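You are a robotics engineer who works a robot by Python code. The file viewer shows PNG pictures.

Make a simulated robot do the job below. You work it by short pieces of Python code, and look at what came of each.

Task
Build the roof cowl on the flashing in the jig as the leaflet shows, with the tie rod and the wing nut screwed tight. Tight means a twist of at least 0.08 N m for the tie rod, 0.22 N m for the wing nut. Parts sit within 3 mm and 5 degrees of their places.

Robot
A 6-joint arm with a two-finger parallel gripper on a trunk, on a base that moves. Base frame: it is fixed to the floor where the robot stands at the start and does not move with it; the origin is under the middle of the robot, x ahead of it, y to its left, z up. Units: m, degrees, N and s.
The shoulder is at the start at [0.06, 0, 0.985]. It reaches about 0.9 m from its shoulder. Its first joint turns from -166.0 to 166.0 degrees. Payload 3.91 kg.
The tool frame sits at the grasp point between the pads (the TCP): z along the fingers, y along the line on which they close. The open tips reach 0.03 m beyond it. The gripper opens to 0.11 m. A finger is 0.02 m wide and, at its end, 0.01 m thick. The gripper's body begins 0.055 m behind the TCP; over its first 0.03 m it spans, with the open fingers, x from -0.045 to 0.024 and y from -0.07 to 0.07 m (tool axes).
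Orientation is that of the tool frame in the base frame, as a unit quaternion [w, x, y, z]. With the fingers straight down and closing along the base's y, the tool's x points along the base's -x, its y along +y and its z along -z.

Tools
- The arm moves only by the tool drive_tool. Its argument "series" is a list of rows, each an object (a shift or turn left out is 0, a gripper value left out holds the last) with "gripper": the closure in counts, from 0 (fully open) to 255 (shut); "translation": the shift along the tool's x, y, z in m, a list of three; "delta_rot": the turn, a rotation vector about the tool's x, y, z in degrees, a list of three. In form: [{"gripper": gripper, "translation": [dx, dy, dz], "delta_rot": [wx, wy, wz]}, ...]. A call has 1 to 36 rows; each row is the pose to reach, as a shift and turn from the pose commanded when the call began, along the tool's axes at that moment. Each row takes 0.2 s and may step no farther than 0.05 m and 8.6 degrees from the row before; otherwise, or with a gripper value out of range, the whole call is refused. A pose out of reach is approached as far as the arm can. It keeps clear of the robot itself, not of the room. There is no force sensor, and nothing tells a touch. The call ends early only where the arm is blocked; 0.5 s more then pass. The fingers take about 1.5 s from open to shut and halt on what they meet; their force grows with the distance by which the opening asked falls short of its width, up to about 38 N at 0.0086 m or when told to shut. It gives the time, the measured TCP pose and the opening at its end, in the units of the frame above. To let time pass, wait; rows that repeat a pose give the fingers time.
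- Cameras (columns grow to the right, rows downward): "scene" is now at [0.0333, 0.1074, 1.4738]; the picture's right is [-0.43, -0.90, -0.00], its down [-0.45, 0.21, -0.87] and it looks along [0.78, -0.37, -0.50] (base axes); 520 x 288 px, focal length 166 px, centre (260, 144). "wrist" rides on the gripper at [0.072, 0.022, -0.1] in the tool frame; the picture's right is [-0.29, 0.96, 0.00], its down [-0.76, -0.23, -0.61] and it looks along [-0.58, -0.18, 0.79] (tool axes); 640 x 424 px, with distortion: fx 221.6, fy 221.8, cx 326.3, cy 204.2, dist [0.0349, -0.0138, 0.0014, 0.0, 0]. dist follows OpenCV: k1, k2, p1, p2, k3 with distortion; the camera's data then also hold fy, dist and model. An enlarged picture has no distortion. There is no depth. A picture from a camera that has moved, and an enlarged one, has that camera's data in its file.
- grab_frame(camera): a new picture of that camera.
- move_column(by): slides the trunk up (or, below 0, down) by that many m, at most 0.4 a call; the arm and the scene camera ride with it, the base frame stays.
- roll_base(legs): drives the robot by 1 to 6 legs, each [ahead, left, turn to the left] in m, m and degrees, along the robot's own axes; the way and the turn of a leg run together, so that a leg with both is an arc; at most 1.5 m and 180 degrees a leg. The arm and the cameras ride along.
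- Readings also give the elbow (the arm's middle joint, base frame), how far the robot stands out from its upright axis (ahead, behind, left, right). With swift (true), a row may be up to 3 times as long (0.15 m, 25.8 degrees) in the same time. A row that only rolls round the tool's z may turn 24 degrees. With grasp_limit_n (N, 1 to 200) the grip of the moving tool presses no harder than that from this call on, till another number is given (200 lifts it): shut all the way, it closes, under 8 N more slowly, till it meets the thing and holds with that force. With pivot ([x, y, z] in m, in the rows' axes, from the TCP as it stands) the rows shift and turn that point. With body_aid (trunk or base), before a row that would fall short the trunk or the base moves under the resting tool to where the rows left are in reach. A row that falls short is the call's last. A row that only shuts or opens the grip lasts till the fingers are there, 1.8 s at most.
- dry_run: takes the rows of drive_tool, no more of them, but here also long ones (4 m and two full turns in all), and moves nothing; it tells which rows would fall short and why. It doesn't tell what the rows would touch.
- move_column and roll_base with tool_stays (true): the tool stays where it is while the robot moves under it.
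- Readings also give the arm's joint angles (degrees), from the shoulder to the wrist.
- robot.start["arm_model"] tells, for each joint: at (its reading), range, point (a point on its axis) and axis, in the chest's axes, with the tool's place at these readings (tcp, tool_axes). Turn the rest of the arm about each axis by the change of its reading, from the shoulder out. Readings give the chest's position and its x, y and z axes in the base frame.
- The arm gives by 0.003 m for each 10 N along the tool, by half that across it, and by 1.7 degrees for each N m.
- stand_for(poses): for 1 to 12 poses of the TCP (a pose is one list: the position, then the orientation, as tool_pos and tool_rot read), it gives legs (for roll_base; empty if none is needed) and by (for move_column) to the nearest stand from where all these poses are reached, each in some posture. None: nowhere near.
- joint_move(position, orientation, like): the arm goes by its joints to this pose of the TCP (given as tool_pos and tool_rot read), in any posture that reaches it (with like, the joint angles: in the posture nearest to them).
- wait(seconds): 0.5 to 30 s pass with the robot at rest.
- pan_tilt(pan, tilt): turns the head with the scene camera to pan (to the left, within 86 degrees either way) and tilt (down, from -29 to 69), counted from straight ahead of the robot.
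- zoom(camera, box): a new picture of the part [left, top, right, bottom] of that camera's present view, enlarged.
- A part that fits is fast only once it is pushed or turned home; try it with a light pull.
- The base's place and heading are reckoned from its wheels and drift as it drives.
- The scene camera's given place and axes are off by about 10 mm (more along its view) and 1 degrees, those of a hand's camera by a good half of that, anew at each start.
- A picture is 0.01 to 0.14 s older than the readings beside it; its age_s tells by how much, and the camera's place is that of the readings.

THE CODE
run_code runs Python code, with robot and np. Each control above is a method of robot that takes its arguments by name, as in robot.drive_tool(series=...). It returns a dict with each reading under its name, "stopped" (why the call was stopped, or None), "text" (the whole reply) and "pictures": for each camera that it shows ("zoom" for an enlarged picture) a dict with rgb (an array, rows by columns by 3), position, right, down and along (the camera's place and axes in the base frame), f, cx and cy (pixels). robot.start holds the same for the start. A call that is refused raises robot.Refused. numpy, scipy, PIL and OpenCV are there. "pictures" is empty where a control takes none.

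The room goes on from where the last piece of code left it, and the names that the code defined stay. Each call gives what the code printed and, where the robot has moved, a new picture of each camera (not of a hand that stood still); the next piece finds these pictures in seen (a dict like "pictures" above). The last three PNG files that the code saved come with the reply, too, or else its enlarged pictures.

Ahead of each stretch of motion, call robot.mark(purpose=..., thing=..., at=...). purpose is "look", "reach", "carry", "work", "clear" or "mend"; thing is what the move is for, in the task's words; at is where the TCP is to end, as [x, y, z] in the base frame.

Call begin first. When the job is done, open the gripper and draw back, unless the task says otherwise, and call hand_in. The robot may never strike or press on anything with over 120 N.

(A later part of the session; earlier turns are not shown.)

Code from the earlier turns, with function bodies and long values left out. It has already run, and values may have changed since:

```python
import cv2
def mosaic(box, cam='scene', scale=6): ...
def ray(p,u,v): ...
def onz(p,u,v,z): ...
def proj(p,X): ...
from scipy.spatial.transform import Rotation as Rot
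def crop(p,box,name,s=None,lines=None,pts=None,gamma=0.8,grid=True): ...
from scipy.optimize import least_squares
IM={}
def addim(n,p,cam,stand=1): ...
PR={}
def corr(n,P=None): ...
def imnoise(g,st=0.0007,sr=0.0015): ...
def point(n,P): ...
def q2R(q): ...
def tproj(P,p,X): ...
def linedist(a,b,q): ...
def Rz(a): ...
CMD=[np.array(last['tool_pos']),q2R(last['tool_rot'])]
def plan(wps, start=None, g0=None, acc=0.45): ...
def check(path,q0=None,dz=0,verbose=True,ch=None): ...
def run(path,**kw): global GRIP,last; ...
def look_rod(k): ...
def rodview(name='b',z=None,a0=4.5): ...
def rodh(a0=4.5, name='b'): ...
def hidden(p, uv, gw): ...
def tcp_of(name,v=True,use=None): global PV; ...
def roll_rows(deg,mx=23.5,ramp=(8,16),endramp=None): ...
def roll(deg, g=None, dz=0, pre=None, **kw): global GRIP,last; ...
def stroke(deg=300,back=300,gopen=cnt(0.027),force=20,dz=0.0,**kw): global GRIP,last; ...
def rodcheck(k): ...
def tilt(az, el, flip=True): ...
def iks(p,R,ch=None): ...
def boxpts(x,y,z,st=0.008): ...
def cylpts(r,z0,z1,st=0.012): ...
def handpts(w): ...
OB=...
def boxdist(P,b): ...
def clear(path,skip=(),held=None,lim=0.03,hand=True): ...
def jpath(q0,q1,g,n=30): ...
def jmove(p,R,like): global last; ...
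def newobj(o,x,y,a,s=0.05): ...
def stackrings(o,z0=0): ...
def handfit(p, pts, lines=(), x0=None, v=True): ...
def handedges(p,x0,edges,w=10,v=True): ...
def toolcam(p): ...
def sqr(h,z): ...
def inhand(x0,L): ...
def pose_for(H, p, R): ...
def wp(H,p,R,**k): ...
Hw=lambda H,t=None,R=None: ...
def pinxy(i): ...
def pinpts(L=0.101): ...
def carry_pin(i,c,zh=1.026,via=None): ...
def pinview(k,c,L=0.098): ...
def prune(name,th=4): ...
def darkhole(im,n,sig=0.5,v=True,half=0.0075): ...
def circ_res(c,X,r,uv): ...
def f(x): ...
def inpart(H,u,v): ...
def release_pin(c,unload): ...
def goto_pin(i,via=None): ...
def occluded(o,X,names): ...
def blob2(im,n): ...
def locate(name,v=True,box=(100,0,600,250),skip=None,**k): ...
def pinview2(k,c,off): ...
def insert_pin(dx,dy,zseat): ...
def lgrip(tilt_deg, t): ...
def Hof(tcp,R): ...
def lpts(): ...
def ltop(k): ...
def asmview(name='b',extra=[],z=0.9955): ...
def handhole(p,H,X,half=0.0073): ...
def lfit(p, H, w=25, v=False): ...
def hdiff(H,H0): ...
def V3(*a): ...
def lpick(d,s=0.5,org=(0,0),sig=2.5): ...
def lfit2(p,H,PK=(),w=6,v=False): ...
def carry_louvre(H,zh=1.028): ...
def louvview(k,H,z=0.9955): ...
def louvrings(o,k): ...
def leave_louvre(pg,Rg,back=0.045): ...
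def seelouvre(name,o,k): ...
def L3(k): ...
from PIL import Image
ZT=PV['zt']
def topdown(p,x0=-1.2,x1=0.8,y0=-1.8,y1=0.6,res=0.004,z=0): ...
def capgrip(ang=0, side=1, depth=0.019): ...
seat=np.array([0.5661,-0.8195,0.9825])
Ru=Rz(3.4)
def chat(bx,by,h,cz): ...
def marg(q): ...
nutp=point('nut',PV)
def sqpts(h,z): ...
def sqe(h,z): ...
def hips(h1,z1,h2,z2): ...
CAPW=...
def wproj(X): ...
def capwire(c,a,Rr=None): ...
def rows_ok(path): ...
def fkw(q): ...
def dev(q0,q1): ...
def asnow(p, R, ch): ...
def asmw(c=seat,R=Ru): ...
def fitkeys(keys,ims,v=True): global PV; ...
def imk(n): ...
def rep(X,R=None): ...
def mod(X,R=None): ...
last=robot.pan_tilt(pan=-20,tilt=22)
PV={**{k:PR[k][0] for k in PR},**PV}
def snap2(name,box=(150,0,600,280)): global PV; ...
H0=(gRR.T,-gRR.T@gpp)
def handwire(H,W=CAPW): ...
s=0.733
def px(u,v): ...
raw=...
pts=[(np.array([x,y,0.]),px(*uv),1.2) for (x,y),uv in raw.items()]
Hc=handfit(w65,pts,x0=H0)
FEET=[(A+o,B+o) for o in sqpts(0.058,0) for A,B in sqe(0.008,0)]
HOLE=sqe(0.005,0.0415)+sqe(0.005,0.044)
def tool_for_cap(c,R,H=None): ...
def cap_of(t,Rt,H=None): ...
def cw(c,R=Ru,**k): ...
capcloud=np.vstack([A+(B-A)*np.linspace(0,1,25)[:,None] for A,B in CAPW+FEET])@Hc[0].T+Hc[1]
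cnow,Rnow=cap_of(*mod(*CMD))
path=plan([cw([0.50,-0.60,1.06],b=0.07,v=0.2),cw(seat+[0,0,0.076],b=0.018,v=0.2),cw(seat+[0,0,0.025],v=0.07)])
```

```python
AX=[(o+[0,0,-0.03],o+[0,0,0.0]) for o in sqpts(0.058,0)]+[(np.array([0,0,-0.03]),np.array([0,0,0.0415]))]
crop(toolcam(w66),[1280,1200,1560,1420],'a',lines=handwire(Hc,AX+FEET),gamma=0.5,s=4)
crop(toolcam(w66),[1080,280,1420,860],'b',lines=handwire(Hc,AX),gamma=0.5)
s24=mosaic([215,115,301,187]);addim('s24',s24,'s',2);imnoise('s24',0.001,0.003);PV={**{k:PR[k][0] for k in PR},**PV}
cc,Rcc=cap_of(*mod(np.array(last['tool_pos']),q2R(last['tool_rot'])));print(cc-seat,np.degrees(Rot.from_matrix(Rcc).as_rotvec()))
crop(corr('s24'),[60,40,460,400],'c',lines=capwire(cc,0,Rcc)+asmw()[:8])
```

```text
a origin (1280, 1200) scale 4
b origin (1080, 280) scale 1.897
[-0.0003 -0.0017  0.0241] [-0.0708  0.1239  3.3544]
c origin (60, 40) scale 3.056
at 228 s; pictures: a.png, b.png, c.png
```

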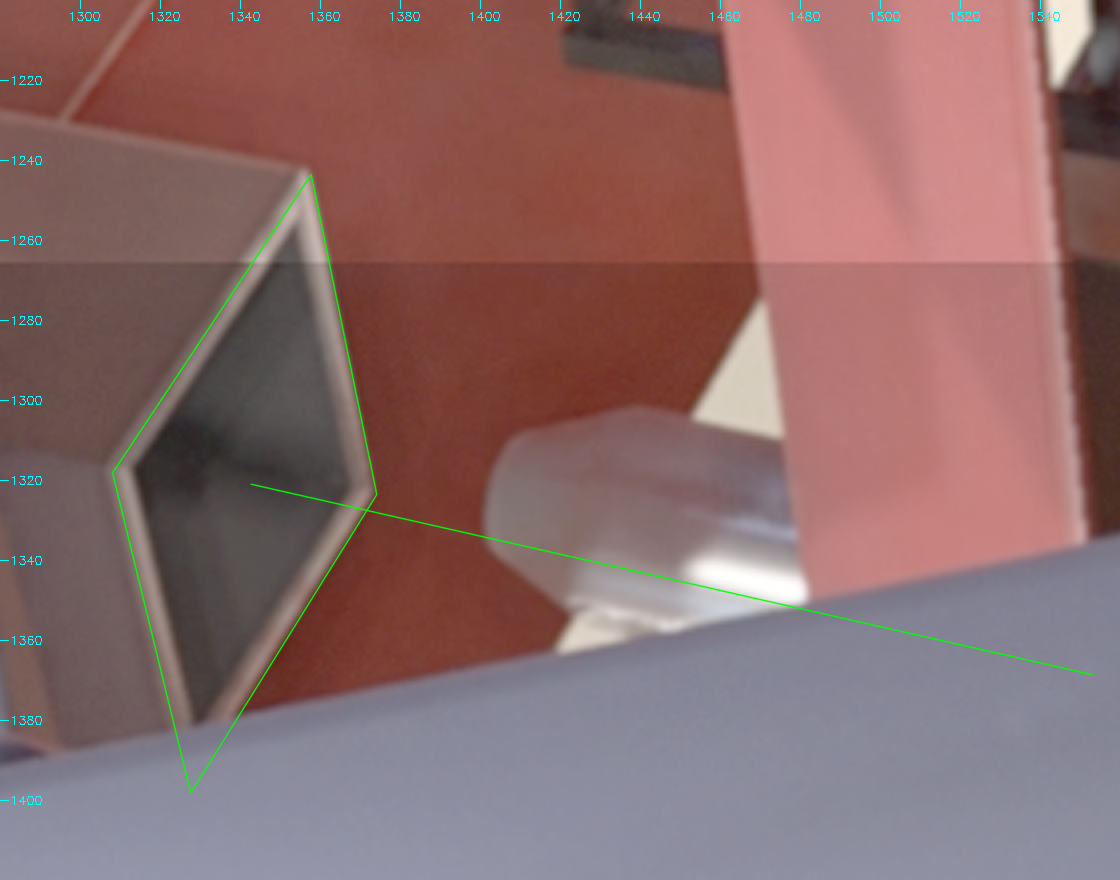

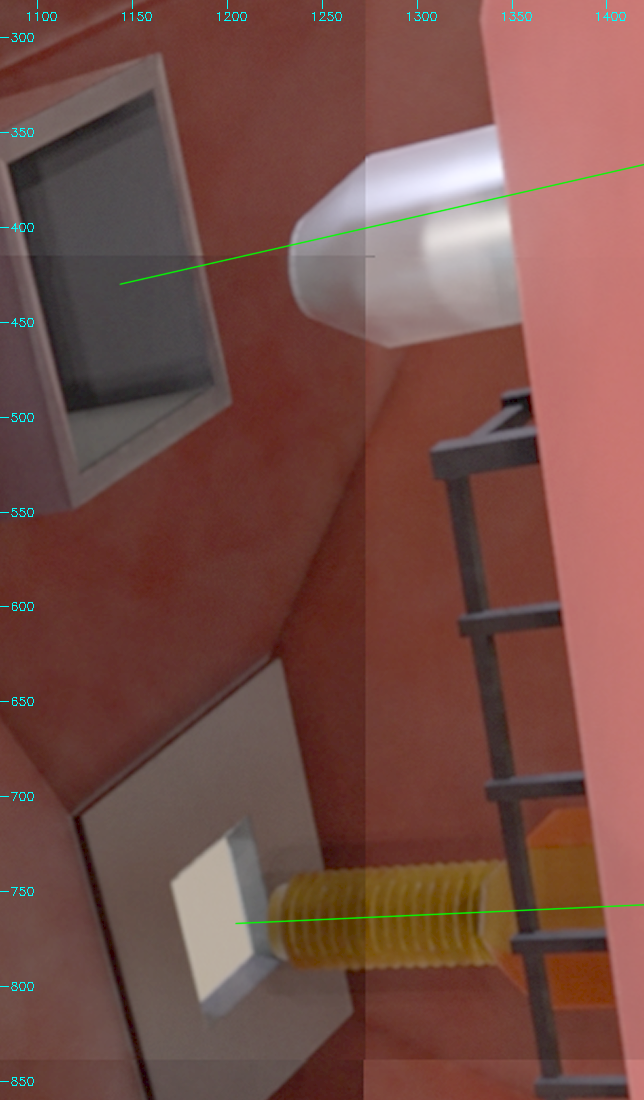

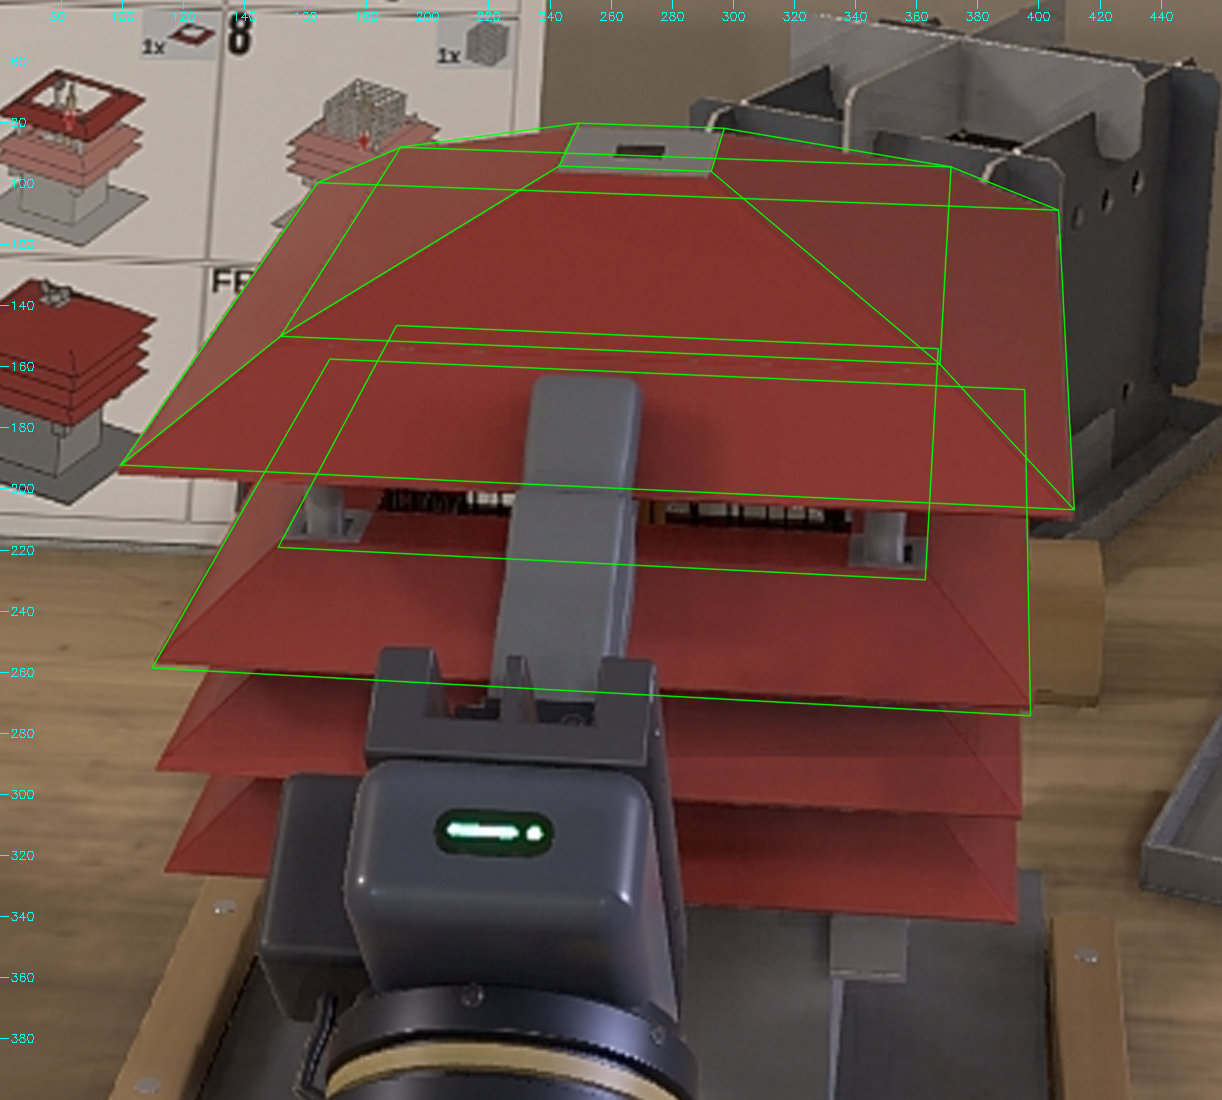

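```python
def A_(u,v): return np.array([650+u/0.759,v/0.759])
def B_(u,v): return np.array([1000+u/1.528,280+v/1.528])
up=np.array([0,0,0.02])
nr,nl=np.array([-.058,-.058,0]),np.array([-.058,.058,0]);O=np.zeros(3)
LN=[(nr,nr+up,B_(430,202),4),(nr,nr+up,B_(530,181),4),(O,O+up,B_(365,741.5),3),(O,O+up,B_(525,736.5),3),(nl,nl+up,np.array([1434,1328.]),4),
 (np.array([-.066,-.066,0]),np.array([-.066,.066,0]),A_(527,280),5),(np.array([-.066,-.066,0]),np.array([-.066,.066,0]),A_(632,1020),5),
 (np.array([-.0877,-.066,-.018]),np.array([-.0877,.066,-.018]),A_(586,10),8),(np.array([-.0877,-.066,-.018]),np.array([-.0877,.066,-.018]),A_(684,1013),8),
 (np.array([-.0877,-.066,-.042]),np.array([-.0877,.066,-.042]),A_(961,0),10),(np.array([-.0877,-.066,-.042]),np.array([-.0877,.066,-.042]),A_(895,968),10)]
PT=[(np.array([-.066,-.066,0]),A_(519,230),6),(np.array([-.066,-.066,-.024]),A_(760,158),6),(np.array([-.066,-.05,-.024]),A_(763,348),6),(np.array([-.066,-.066,-.048]),A_(1090,78),8),(np.array([-.066,-.05,-.048]),A_(1058,315),8)]
def asmfit(p,LN,PT,z0):
    def f(x):
        R=Rot.from_rotvec(x[3:]).as_matrix();T=lambda X:tproj(PV,p,Hc[0]@(R@X+x[:3]+[0,0,z0])+Hc[1])
        return np.concatenate([[linedist(T(A),T(B),uv)/s for A,B,uv,s in LN]]+[(T(X)-uv)/s for X,uv,s in PT]+[x[3:]/[0.004,0.004,0.008]])
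    s=least_squares(f,np.zeros(6),x_scale=[1e-3]*3+[1e-2]*3)
    print('assembly in cap frame mm',((s.x[:3]+[0,0,z0])*1000).round(1),'rot',np.degrees(s.x[3:]).round(2),'sd',(np.sqrt(np.diag(np.linalg.inv(s.jac.T@s.jac)))*([1000]*3+[57.3]*3)).round(2),'\nres',s.fun.round(1));return s.x
xa=asmfit(w66,LN,PT,-0.025)
```

```text
assembly in cap frame mm [  4.5   2.  -22.4] rot [-0.04 -0.1   0.22] sd [0.62 0.34 0.41 0.15 0.22 0.24] 
res [-0.3 -0.5  0.2 -0.3 -0.2  0.1 -0.2 -0.5 -0.3 -1.  -0.5  0.3 -0.2  0.4
  1.3  0.6  1.7  0.3 -0.5  0.6 -1.2 -0.2 -0.5  0.5]
at 228 s; pictures: none, as the robot has not moved
```

```python
_,Rcr=cap_of(*CMD)
def capmove(d,yaw=0):
    c,R=cap_of(*CMD);t,Rt=tool_for_cap(c+Rz(3.6)@np.array(d),Rz(yaw)@R);return dict(p=t,R=Rt)
path=plan([dict(**capmove([0.0045,0.002,-0.0005],0.15),v=0.02,b=0.001),dict(**capmove([0.0045,0.002,-0.008],0.15),v=0.02)])
run(path)
snap2('w67')
crop(toolcam(w67),[1000,200,1700,1420],'a',lines=handwire(Hc,AX+FEET),gamma=0.5)
crop(toolcam(w67),[1080,280,1420,860],'b',lines=handwire(Hc,AX),gamma=0.5)
```

```text
t 229.4 stopped None pos [ 0.4692 -0.8198  0.9968] err mm [ 0.1 -0.7 -0.4] rot err [-0.01 -0.71 -0.3 ] grip 0.0011 q [-3.1, 17.5, 0.0, 106.8, -155.4, 75.2, 64.9] chest z 0.7377
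a origin (1000, 200) scale 0.902
b origin (1080, 280) scale 1.897
at 229 s; pictures: scene, wrist, a.png, b.png
```

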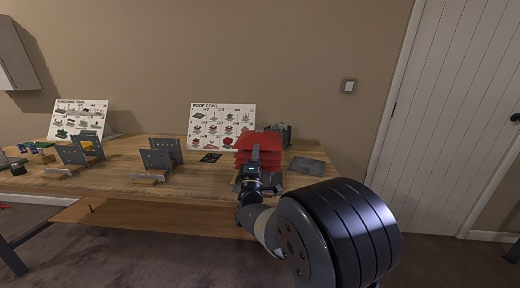

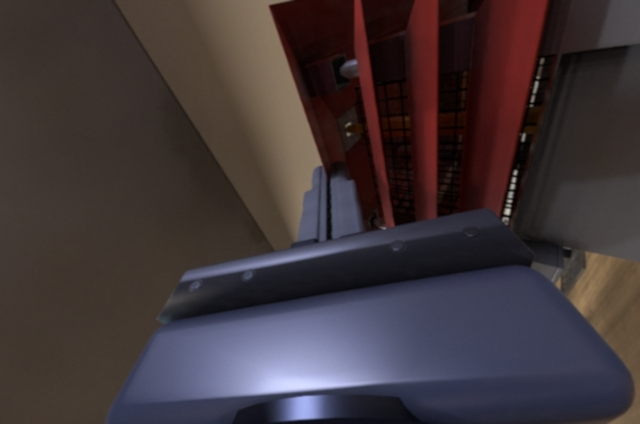

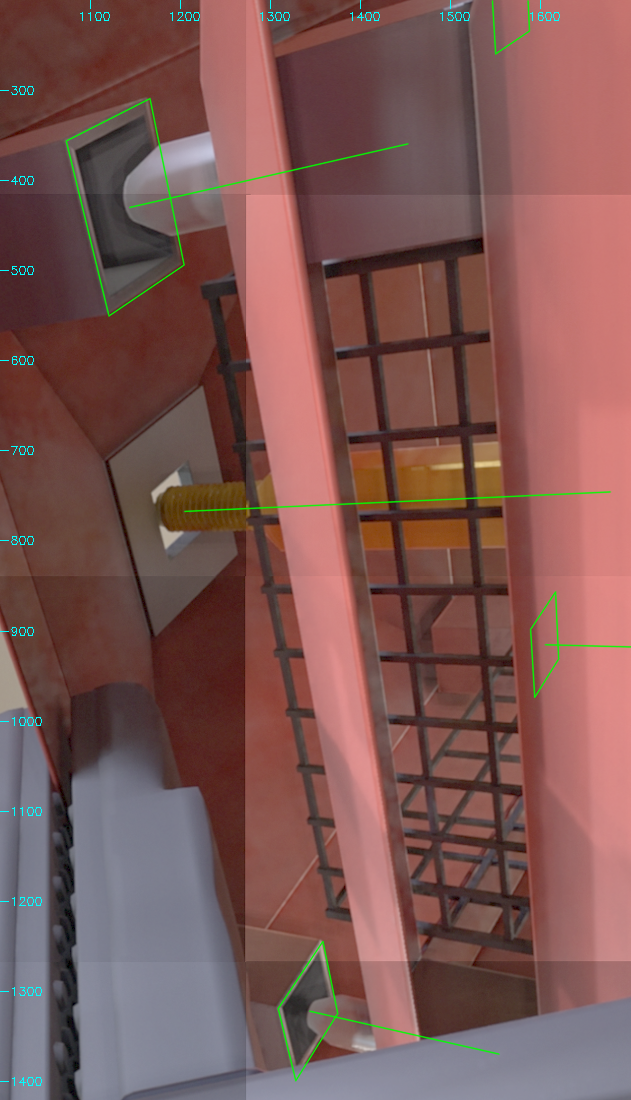

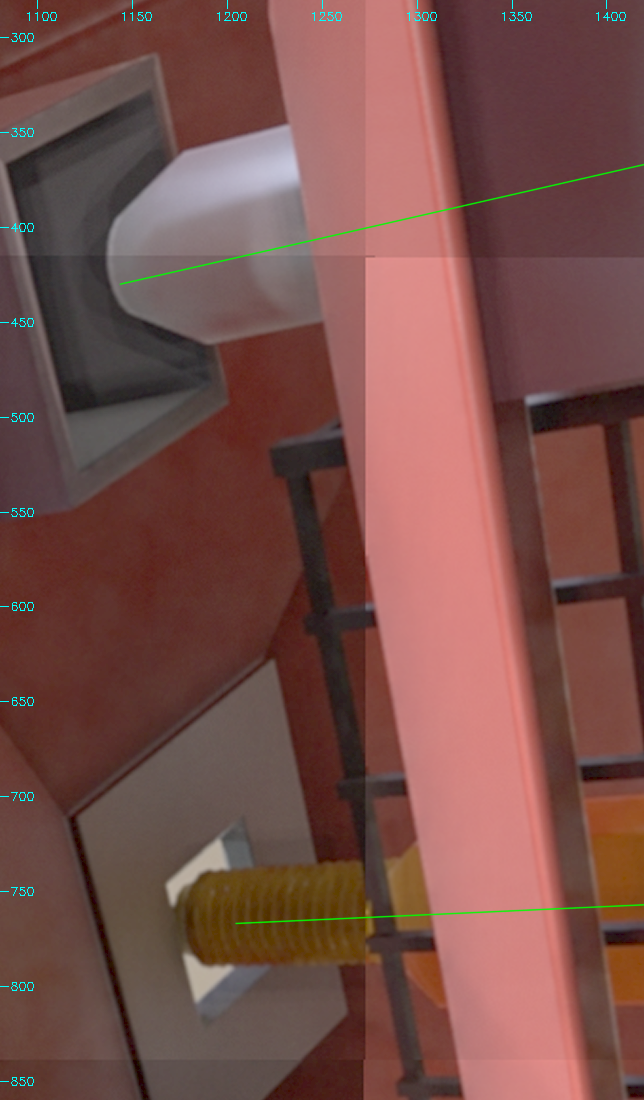

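```python
s25=mosaic([215,115,301,187]);addim('s25',s25,'s',2);imnoise('s25',0.001,0.003);PV={**{k:PR[k][0] for k in PR},**PV}
crop(corr('s25'),[220,70,320,130],'a',s=10)
crop(toolcam(w67),[1130,690,1300,850],'b',gamma=0.45,s=6)
crop(toolcam(w66),[1160,690,1400,850],'c',gamma=0.45,s=5)
print(point('rodtop',PV),point('rodbase',PV))
for d in([0,0,0.0415],[0,0,0.044],[-.005,0,0.0415],[0,0.004,0.0415],[0,-0.004,0.0415]): print(d,tproj(PV,w67,Hc[0]@np.array(d)+Hc[1]))
```

```text
a origin (220, 70) scale 10
b origin (1130, 690) scale 6
c origin (1160, 690) scale 5
[ 0.7913 -0.8946  1.0152] [ 0.7915 -0.8952  0.8533]
[0, 0, 0.0415] [1203.995  766.678]
[0, 0, 0.044] [1190.8208  767.2799]
[-0.005, 0, 0.0415] [1188.627   780.6227]
[0, 0.004, 0.0415] [1209.4298  790.2598]
[0, -0.004, 0.0415] [1198.442  742.583]
at 229 s; pictures: a.png, b.png, c.png
```

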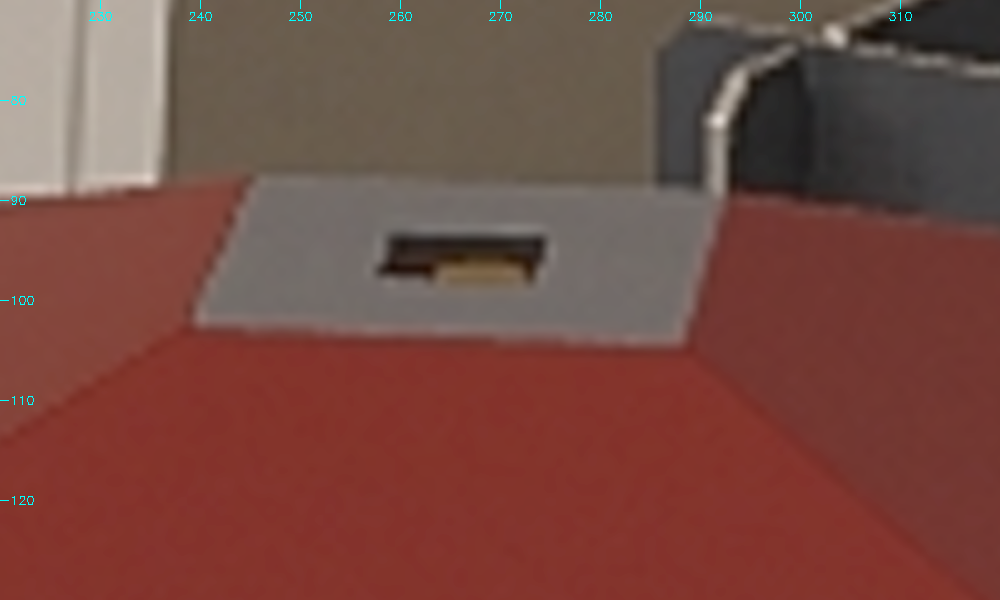

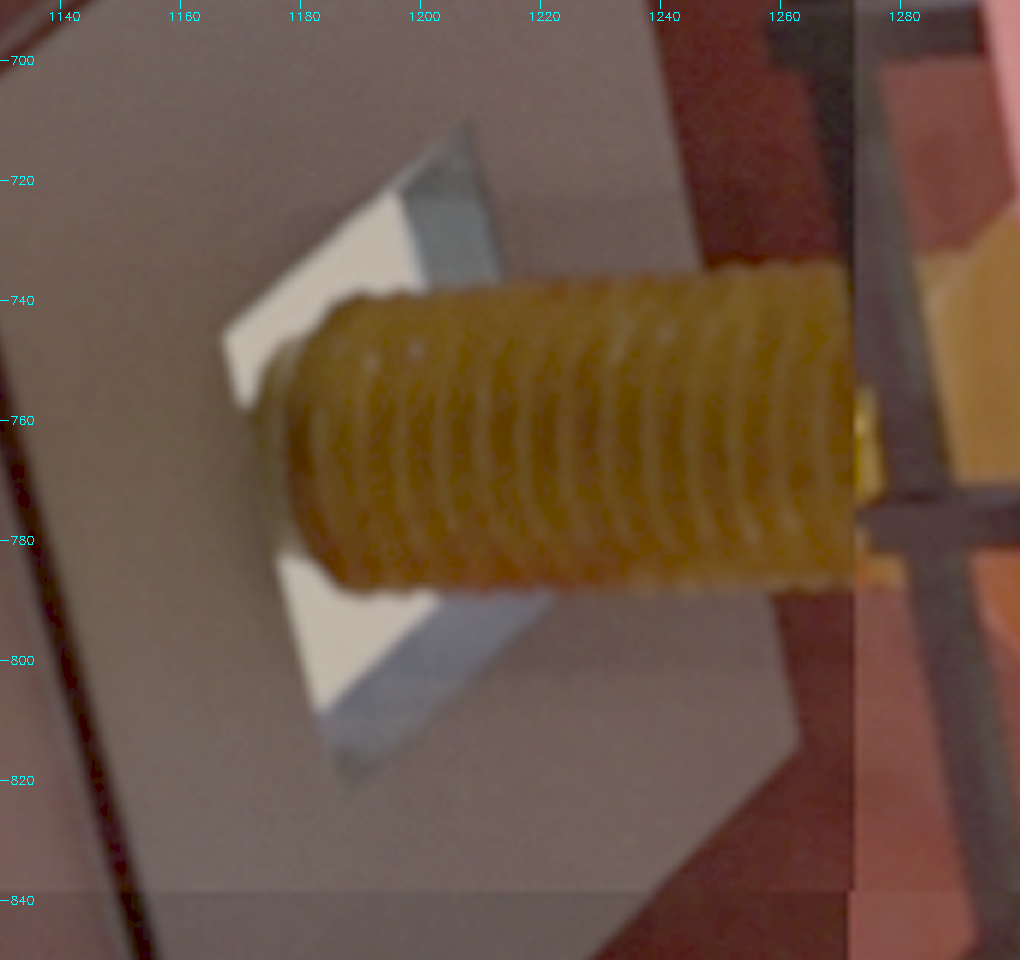

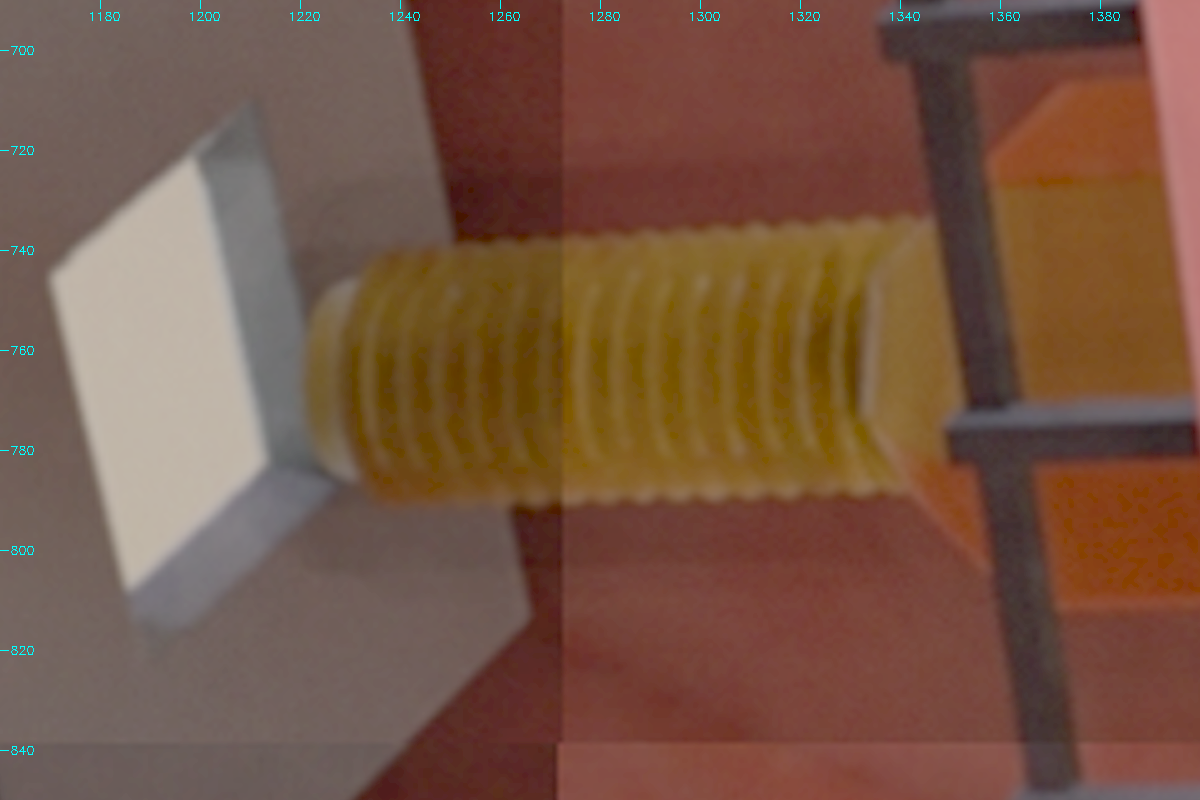

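```python
def roterr(): return np.degrees(Rot.from_matrix(q2R(last['tool_rot'])@CMD[1].T).as_rotvec())
path=plan([dict(**capmove([-0.0025,-0.0015,0.0]),v=0.015,b=0.0005),dict(**capmove([-0.0025,-0.0015,-0.007]),v=0.02)])
run(path)
snap2('w68')
crop(toolcam(w68),[1000,200,1700,1420],'a',lines=handwire(Hc,AX+FEET),gamma=0.5)
if np.abs(roterr()).max()<0.45:
    run([dict(**capmove([0,0,-0.008]),v=0.02)])
    snap2('w69')
    crop(toolcam(w69),[650,0,2400,1450],'b',lines=handwire(Hc,AX+FEET),gamma=0.5)
s26=mosaic([215,115,301,187]);addim('s26',s26,'s',2);imnoise('s26',0.001,0.003);PV={**{k:PR[k][0] for k in PR},**PV}
crop(corr('s26'),[60,40,460,400],'c')
```

```text
t 230.3 stopped None pos [ 0.4679 -0.8204  0.9908] err mm [1.2 0.4 0.6] rot err [-0.11 -0.06 -0.27] grip 0.0011 q [-3.1, 17.7, 0.0, 107.9, -155.4, 75.9, 65.4] chest z 0.7376
a origin (1000, 200) scale 0.902
t 231.2 stopped None pos [ 0.4672 -0.8215  0.9812] err mm [ 0.5 -0.7 -1. ] rot err [ 0.04 -0.06 -0.34] grip 0.0011 q [-3.2, 18.6, 0.0, 108.6, -155.5, 77.4, 66.1] chest z 0.7376
b origin (650, 0) scale 0.759
c origin (60, 40) scale 3.056
at 231 s; pictures: scene, wrist, a.png, b.png, c.png
```

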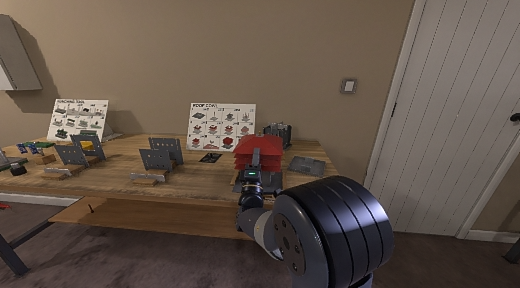

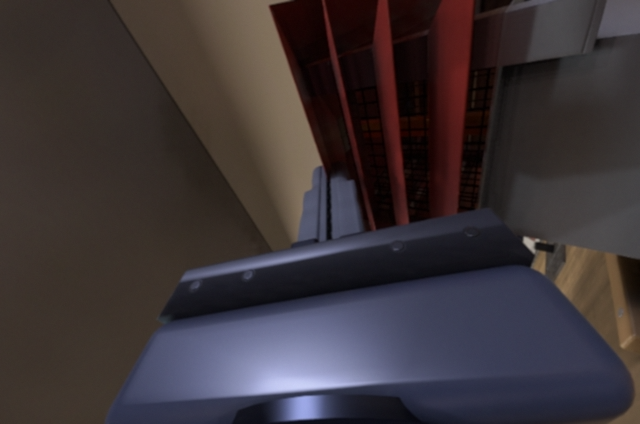

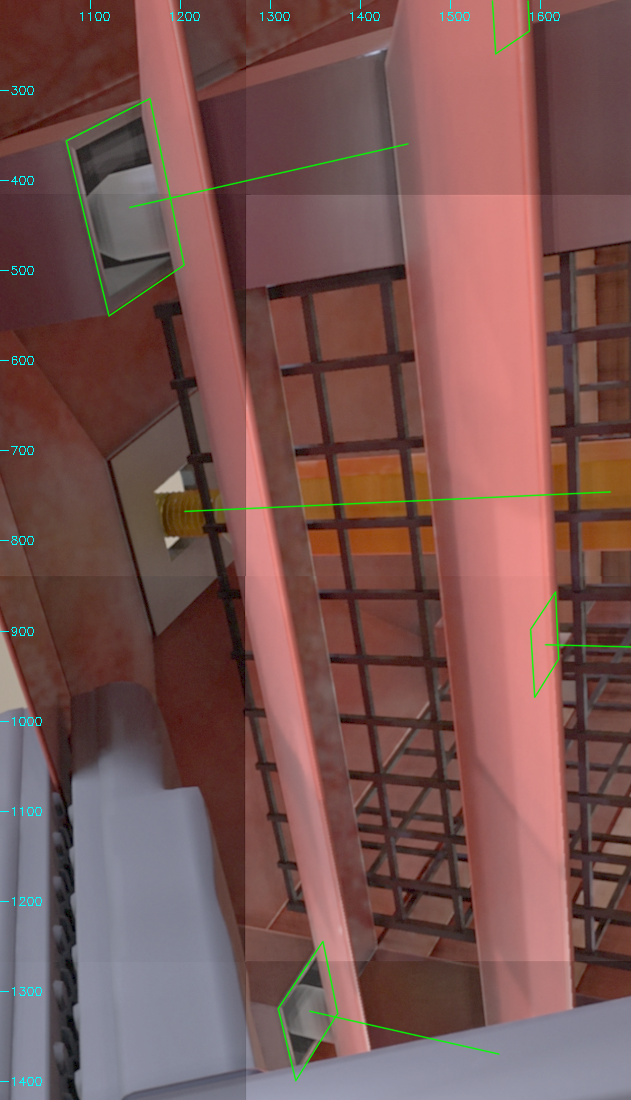

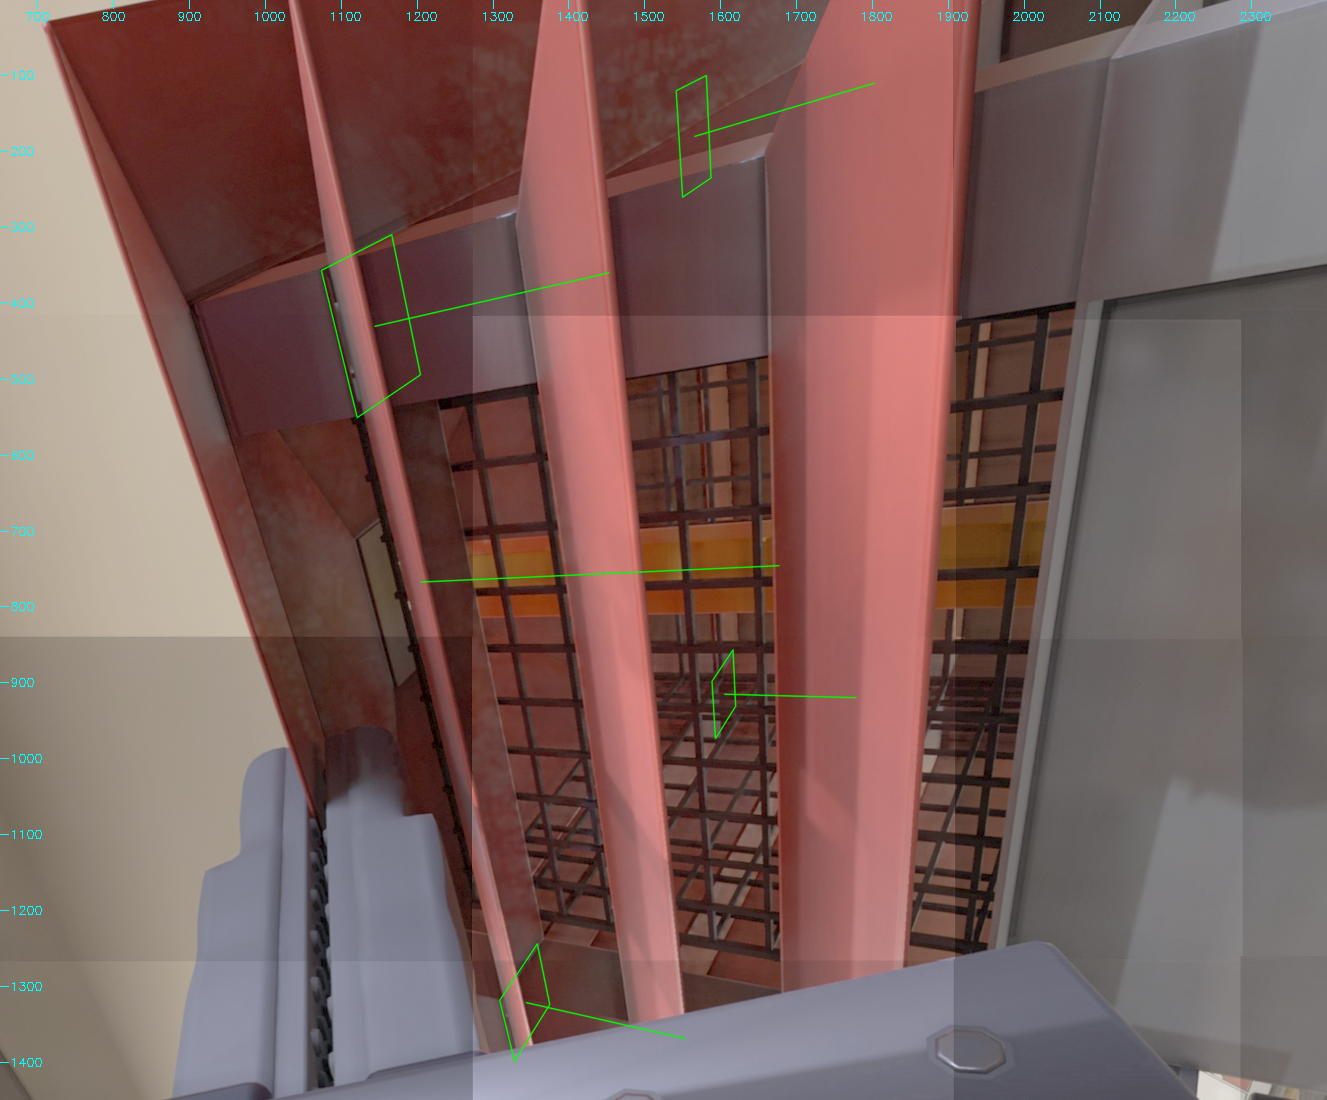

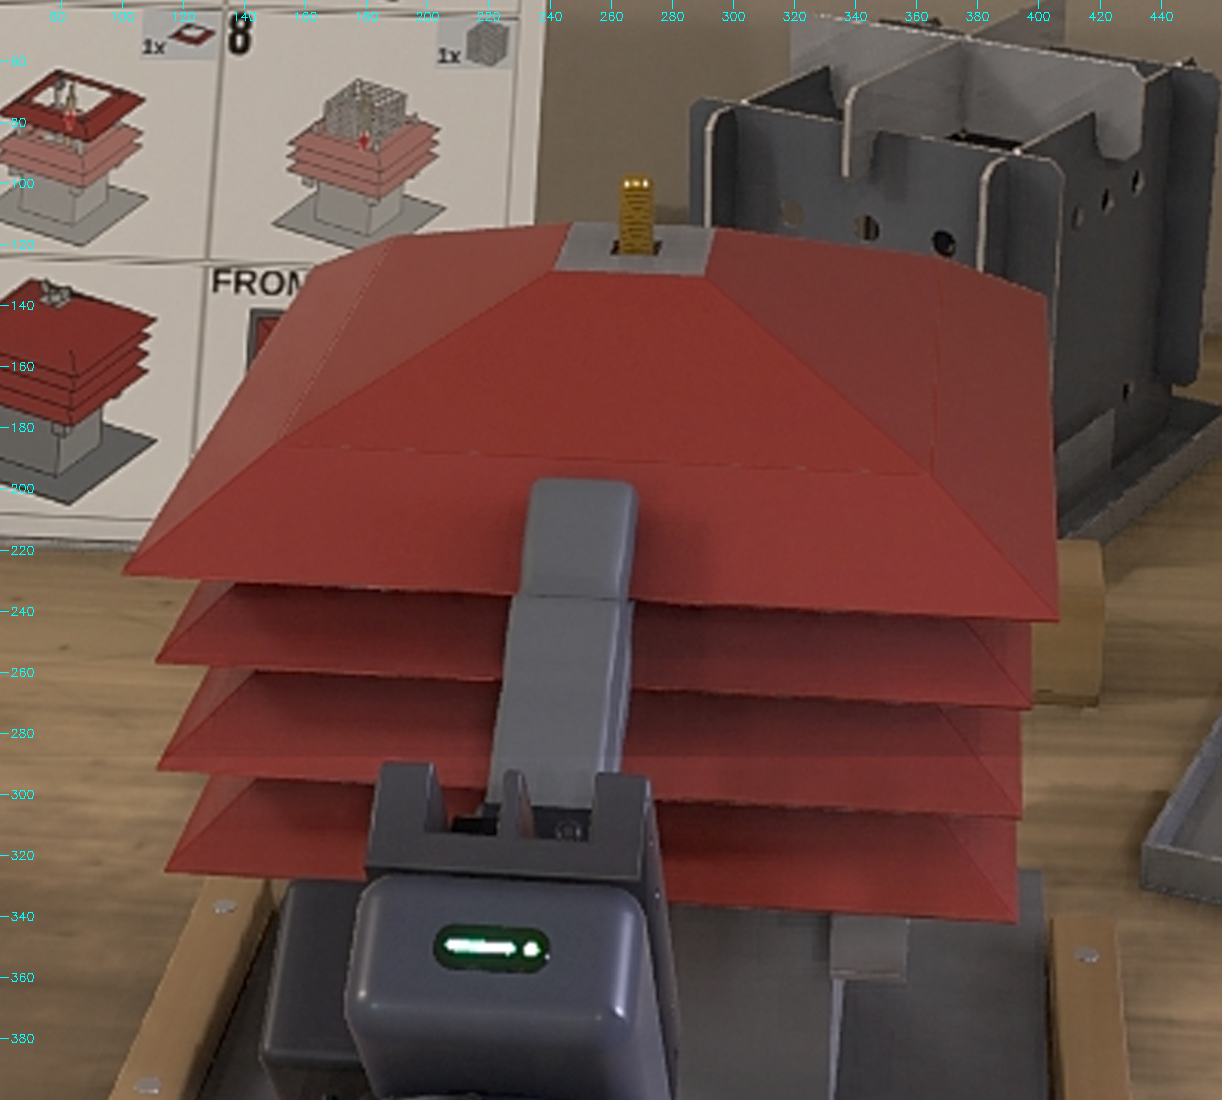

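```python
outs=[]
for n in IM:
    try:
        p=corr(n);uv=proj(p,nutp);d=(nutp-p['position'])@p['along']
        if d>0 and 0<uv[0]<p['rgb'].shape[1] and 0<uv[1]<p['rgb'].shape[0]: outs.append((n,round(float(d/p['f']*1000),3),uv.round(0)))
    except Exception as e: pass
print(outs)
def tiles(names,X,name,half=0.03,lines=None,S=460,nc=3):
    T=[]
    for n in names:
        p=corr(n) if isinstance(n,str) else n;uv=proj(p,X);r=half*p['f']/((X-p['position'])@p['along']);s=S/(2*r);l,t=uv-r
        o=cv2.warpAffine(p['rgb'],np.array([[s,0,-l*s],[0,s,-t*s]]),(S,S),flags=cv2.INTER_CUBIC);o=(255*(o/255.)**0.75).astype(np.uint8).copy()
        for a,c in (lines or []):
            A=(proj(p,a)-[l,t])*s;C=(proj(p,c)-[l,t])*s;cv2.line(o,tuple((A*16).astype(int)),tuple((C*16).astype(int)),(0,255,0),1,cv2.LINE_AA,4)
        cv2.putText(o,n if isinstance(n,str) else '',(4,14),0,0.5,(0,255,255),1);T.append(o);TILE[n if isinstance(n,str) else 'x']=(l,t,s)
    while len(T)%nc: T.append(np.zeros_like(T[0]))
    Image.fromarray(np.vstack([np.hstack(T[i:i+nc]) for i in range(0,len(T),nc)])).save(name+'.png')
TILE={}
best=[n for n,_,_ in sorted(outs,key=lambda x:x[1])]
tiles((best[:6]+['s23','s22','sE']),nutp,'a')
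```

```text
[('m0', 1.158, array([1188.,  340.])), ('w0', 1.116, array([200., 433.])), ('m1', 0.732, array([1457.,  643.])), ('w3', 0.399, array([139., 706.])), ('w4', 0.222, array([955.,  50.])), ('m3', 0.849, array([1252.,  321.])), ('w5', 0.209, array([2746.,  260.])), ('mt', 0.849, array([473., 291.])), ('w11', 0.194, array([2369.,  554.])), ('w12', 0.192, array([2383.,  553.])), ('w13', 0.193, array([2382.,  561.])), ('w14', 0.194, array([2371.,  568.])), ('m9', 0.85, array([1252.,  381.])), ('w19', 0.235, array([1647.,  238.])), ('m12', 0.849, array([473., 321.])), ('m13', 0.849, array([472., 291.])), ('m14', 0.85, array([473., 291.])), ('w41', 0.332, array([1446., 1363.])), ('w42', 0.306, array([1498., 1445.])), ('w46', 0.332, array([1448., 1361.])), ('w47', 0.288, array([1538., 1512.])), ('w52', 0.32, array([1624., 1337.])), ('w53', 0.294, array([1649., 1445.])), ('w56', 0.377, array([1424., 1227.])), ('w57', 0.318, array([1434., 1426.])), ('w58', 0.317, array([1441., 1424.])), ('sE', 0.849, array([1192.,  201.])), ('s22', 0.922, array([1281.,  563.])), ('s23', 0.677, array([984., 351.]))]
at 231 s; pictures: a.png
```

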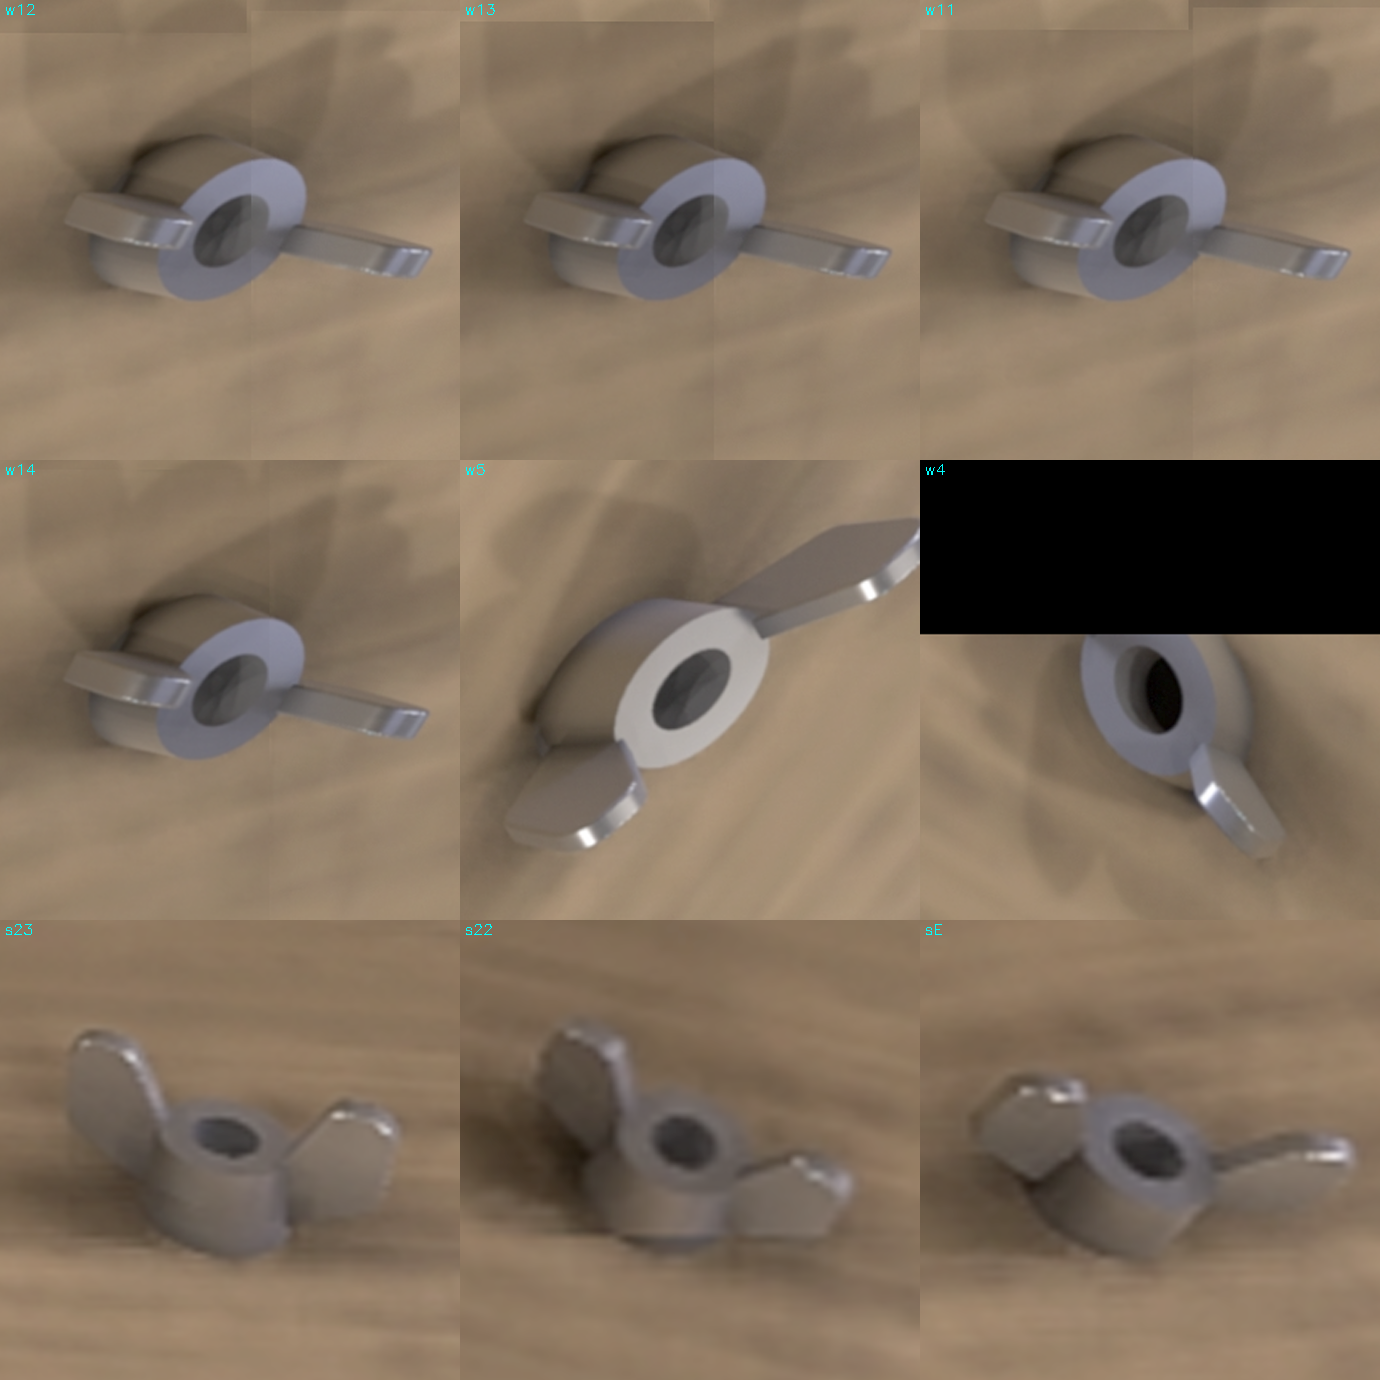

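```python
def tp(n,u,v): l,t,s=TILE[n];return l+(u%460)/s,t+(v%460)/s
def lpt(n,u,v,z): return onz(corr(n),*tp(n,u,v),z)
zt=nutp[2]
for n,a,b_ in[('w5',(755,625),(630,750)),('s23',(165,1120),(288,1160)),('s22',(630,1112),(735,1175)),('sE',(1088,1115),(1212,1168))]:
    A,B=lpt(n,*a,zt),lpt(n,*b_,zt);print(n,A,B,np.linalg.norm(A-B),np.degrees(np.arctan2(*(A-B)[[1,0]])))
def trip(L):
    M=np.zeros((3,3));r=np.zeros(3)
    for n,u,v in L:
        o,d=ray(corr(n),*tp(n,u,v));Pm=np.eye(3)-np.outer(d,d);M+=Pm;r+=Pm@o
    return np.linalg.solve(M,r)
print('hub',trip([('w12',232,231),('w5',692,690),('w4',1148,688),('s23',228,1137),('s22',685,1142),('sE',1149,1150)])-[0,0,ZT])
Lw=trip([('w12',176,235),('w5',585,838),('s23',95,1037),('s22',575,1027),('sE',1045,1082)]);Rw=trip([('w12',412,262),('s23',375,1115),('s22',830,1170),('sE',1335,1150)])
print(Lw-nutp,Rw-nutp,np.degrees(np.arctan2(*(Lw-Rw)[[1,0]])))
def circ(r,z,n=20): a=np.linspace(0,2*np.pi,n+1);P=np.c_[r*np.cos(a),r*np.sin(a),np.full(n+1,z)];return list(zip(P[:-1],P[1:]))
WO=[(0.008,0.012),(0.013,0.0215),(0.017,0.0238),(0.021,0.0225),(0.0232,0.019),(0.0215,0.009),(0.009,0.002)]
NUTW=circ(0.008,0.012)+circ(0.004,0.012)+circ(0.0095,0)+[(np.array([sg*a[0],t,a[1]]),np.array([sg*b_[0],t,b_[1]])) for sg in(1,-1) for t in(0.0015,-0.0015) for a,b_ in zip(WO[:-1],WO[1:])]
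Na=np.degrees(np.arctan2(*(Lw-Rw)[[1,0]]));N0=np.array([nutp[0],nutp[1],ZT])
tiles(['w12','w5','w4','s23','s22','sE'],nutp,'a',lines=[(N0+Rz(Na)@A,N0+Rz(Na)@B) for A,B in NUTW])
```

```text
w5 [ 0.5382 -1.0559  0.8306] [ 0.5417 -1.0409  0.8306] 0.01539887250312315 -103.095191129873
s23 [ 0.5453 -1.0406  0.8306] [ 0.5391 -1.0554  0.8306] 0.015998728377479954 67.48336541289001
s22 [ 0.5432 -1.04    0.8306] [ 0.5382 -1.0542  0.8306] 0.01511862071992124 70.73752185607583
sE [ 0.5455 -1.0426  0.8306] [ 0.537  -1.055   0.8306] 0.014978590963456133 55.45408533527825
hub [ 0.5402 -1.0477  0.0127]
[0.0058 0.0177 0.0109] [-0.0056 -0.0155  0.0107] 71.04893773350136
at 231 s; pictures: a.png
```

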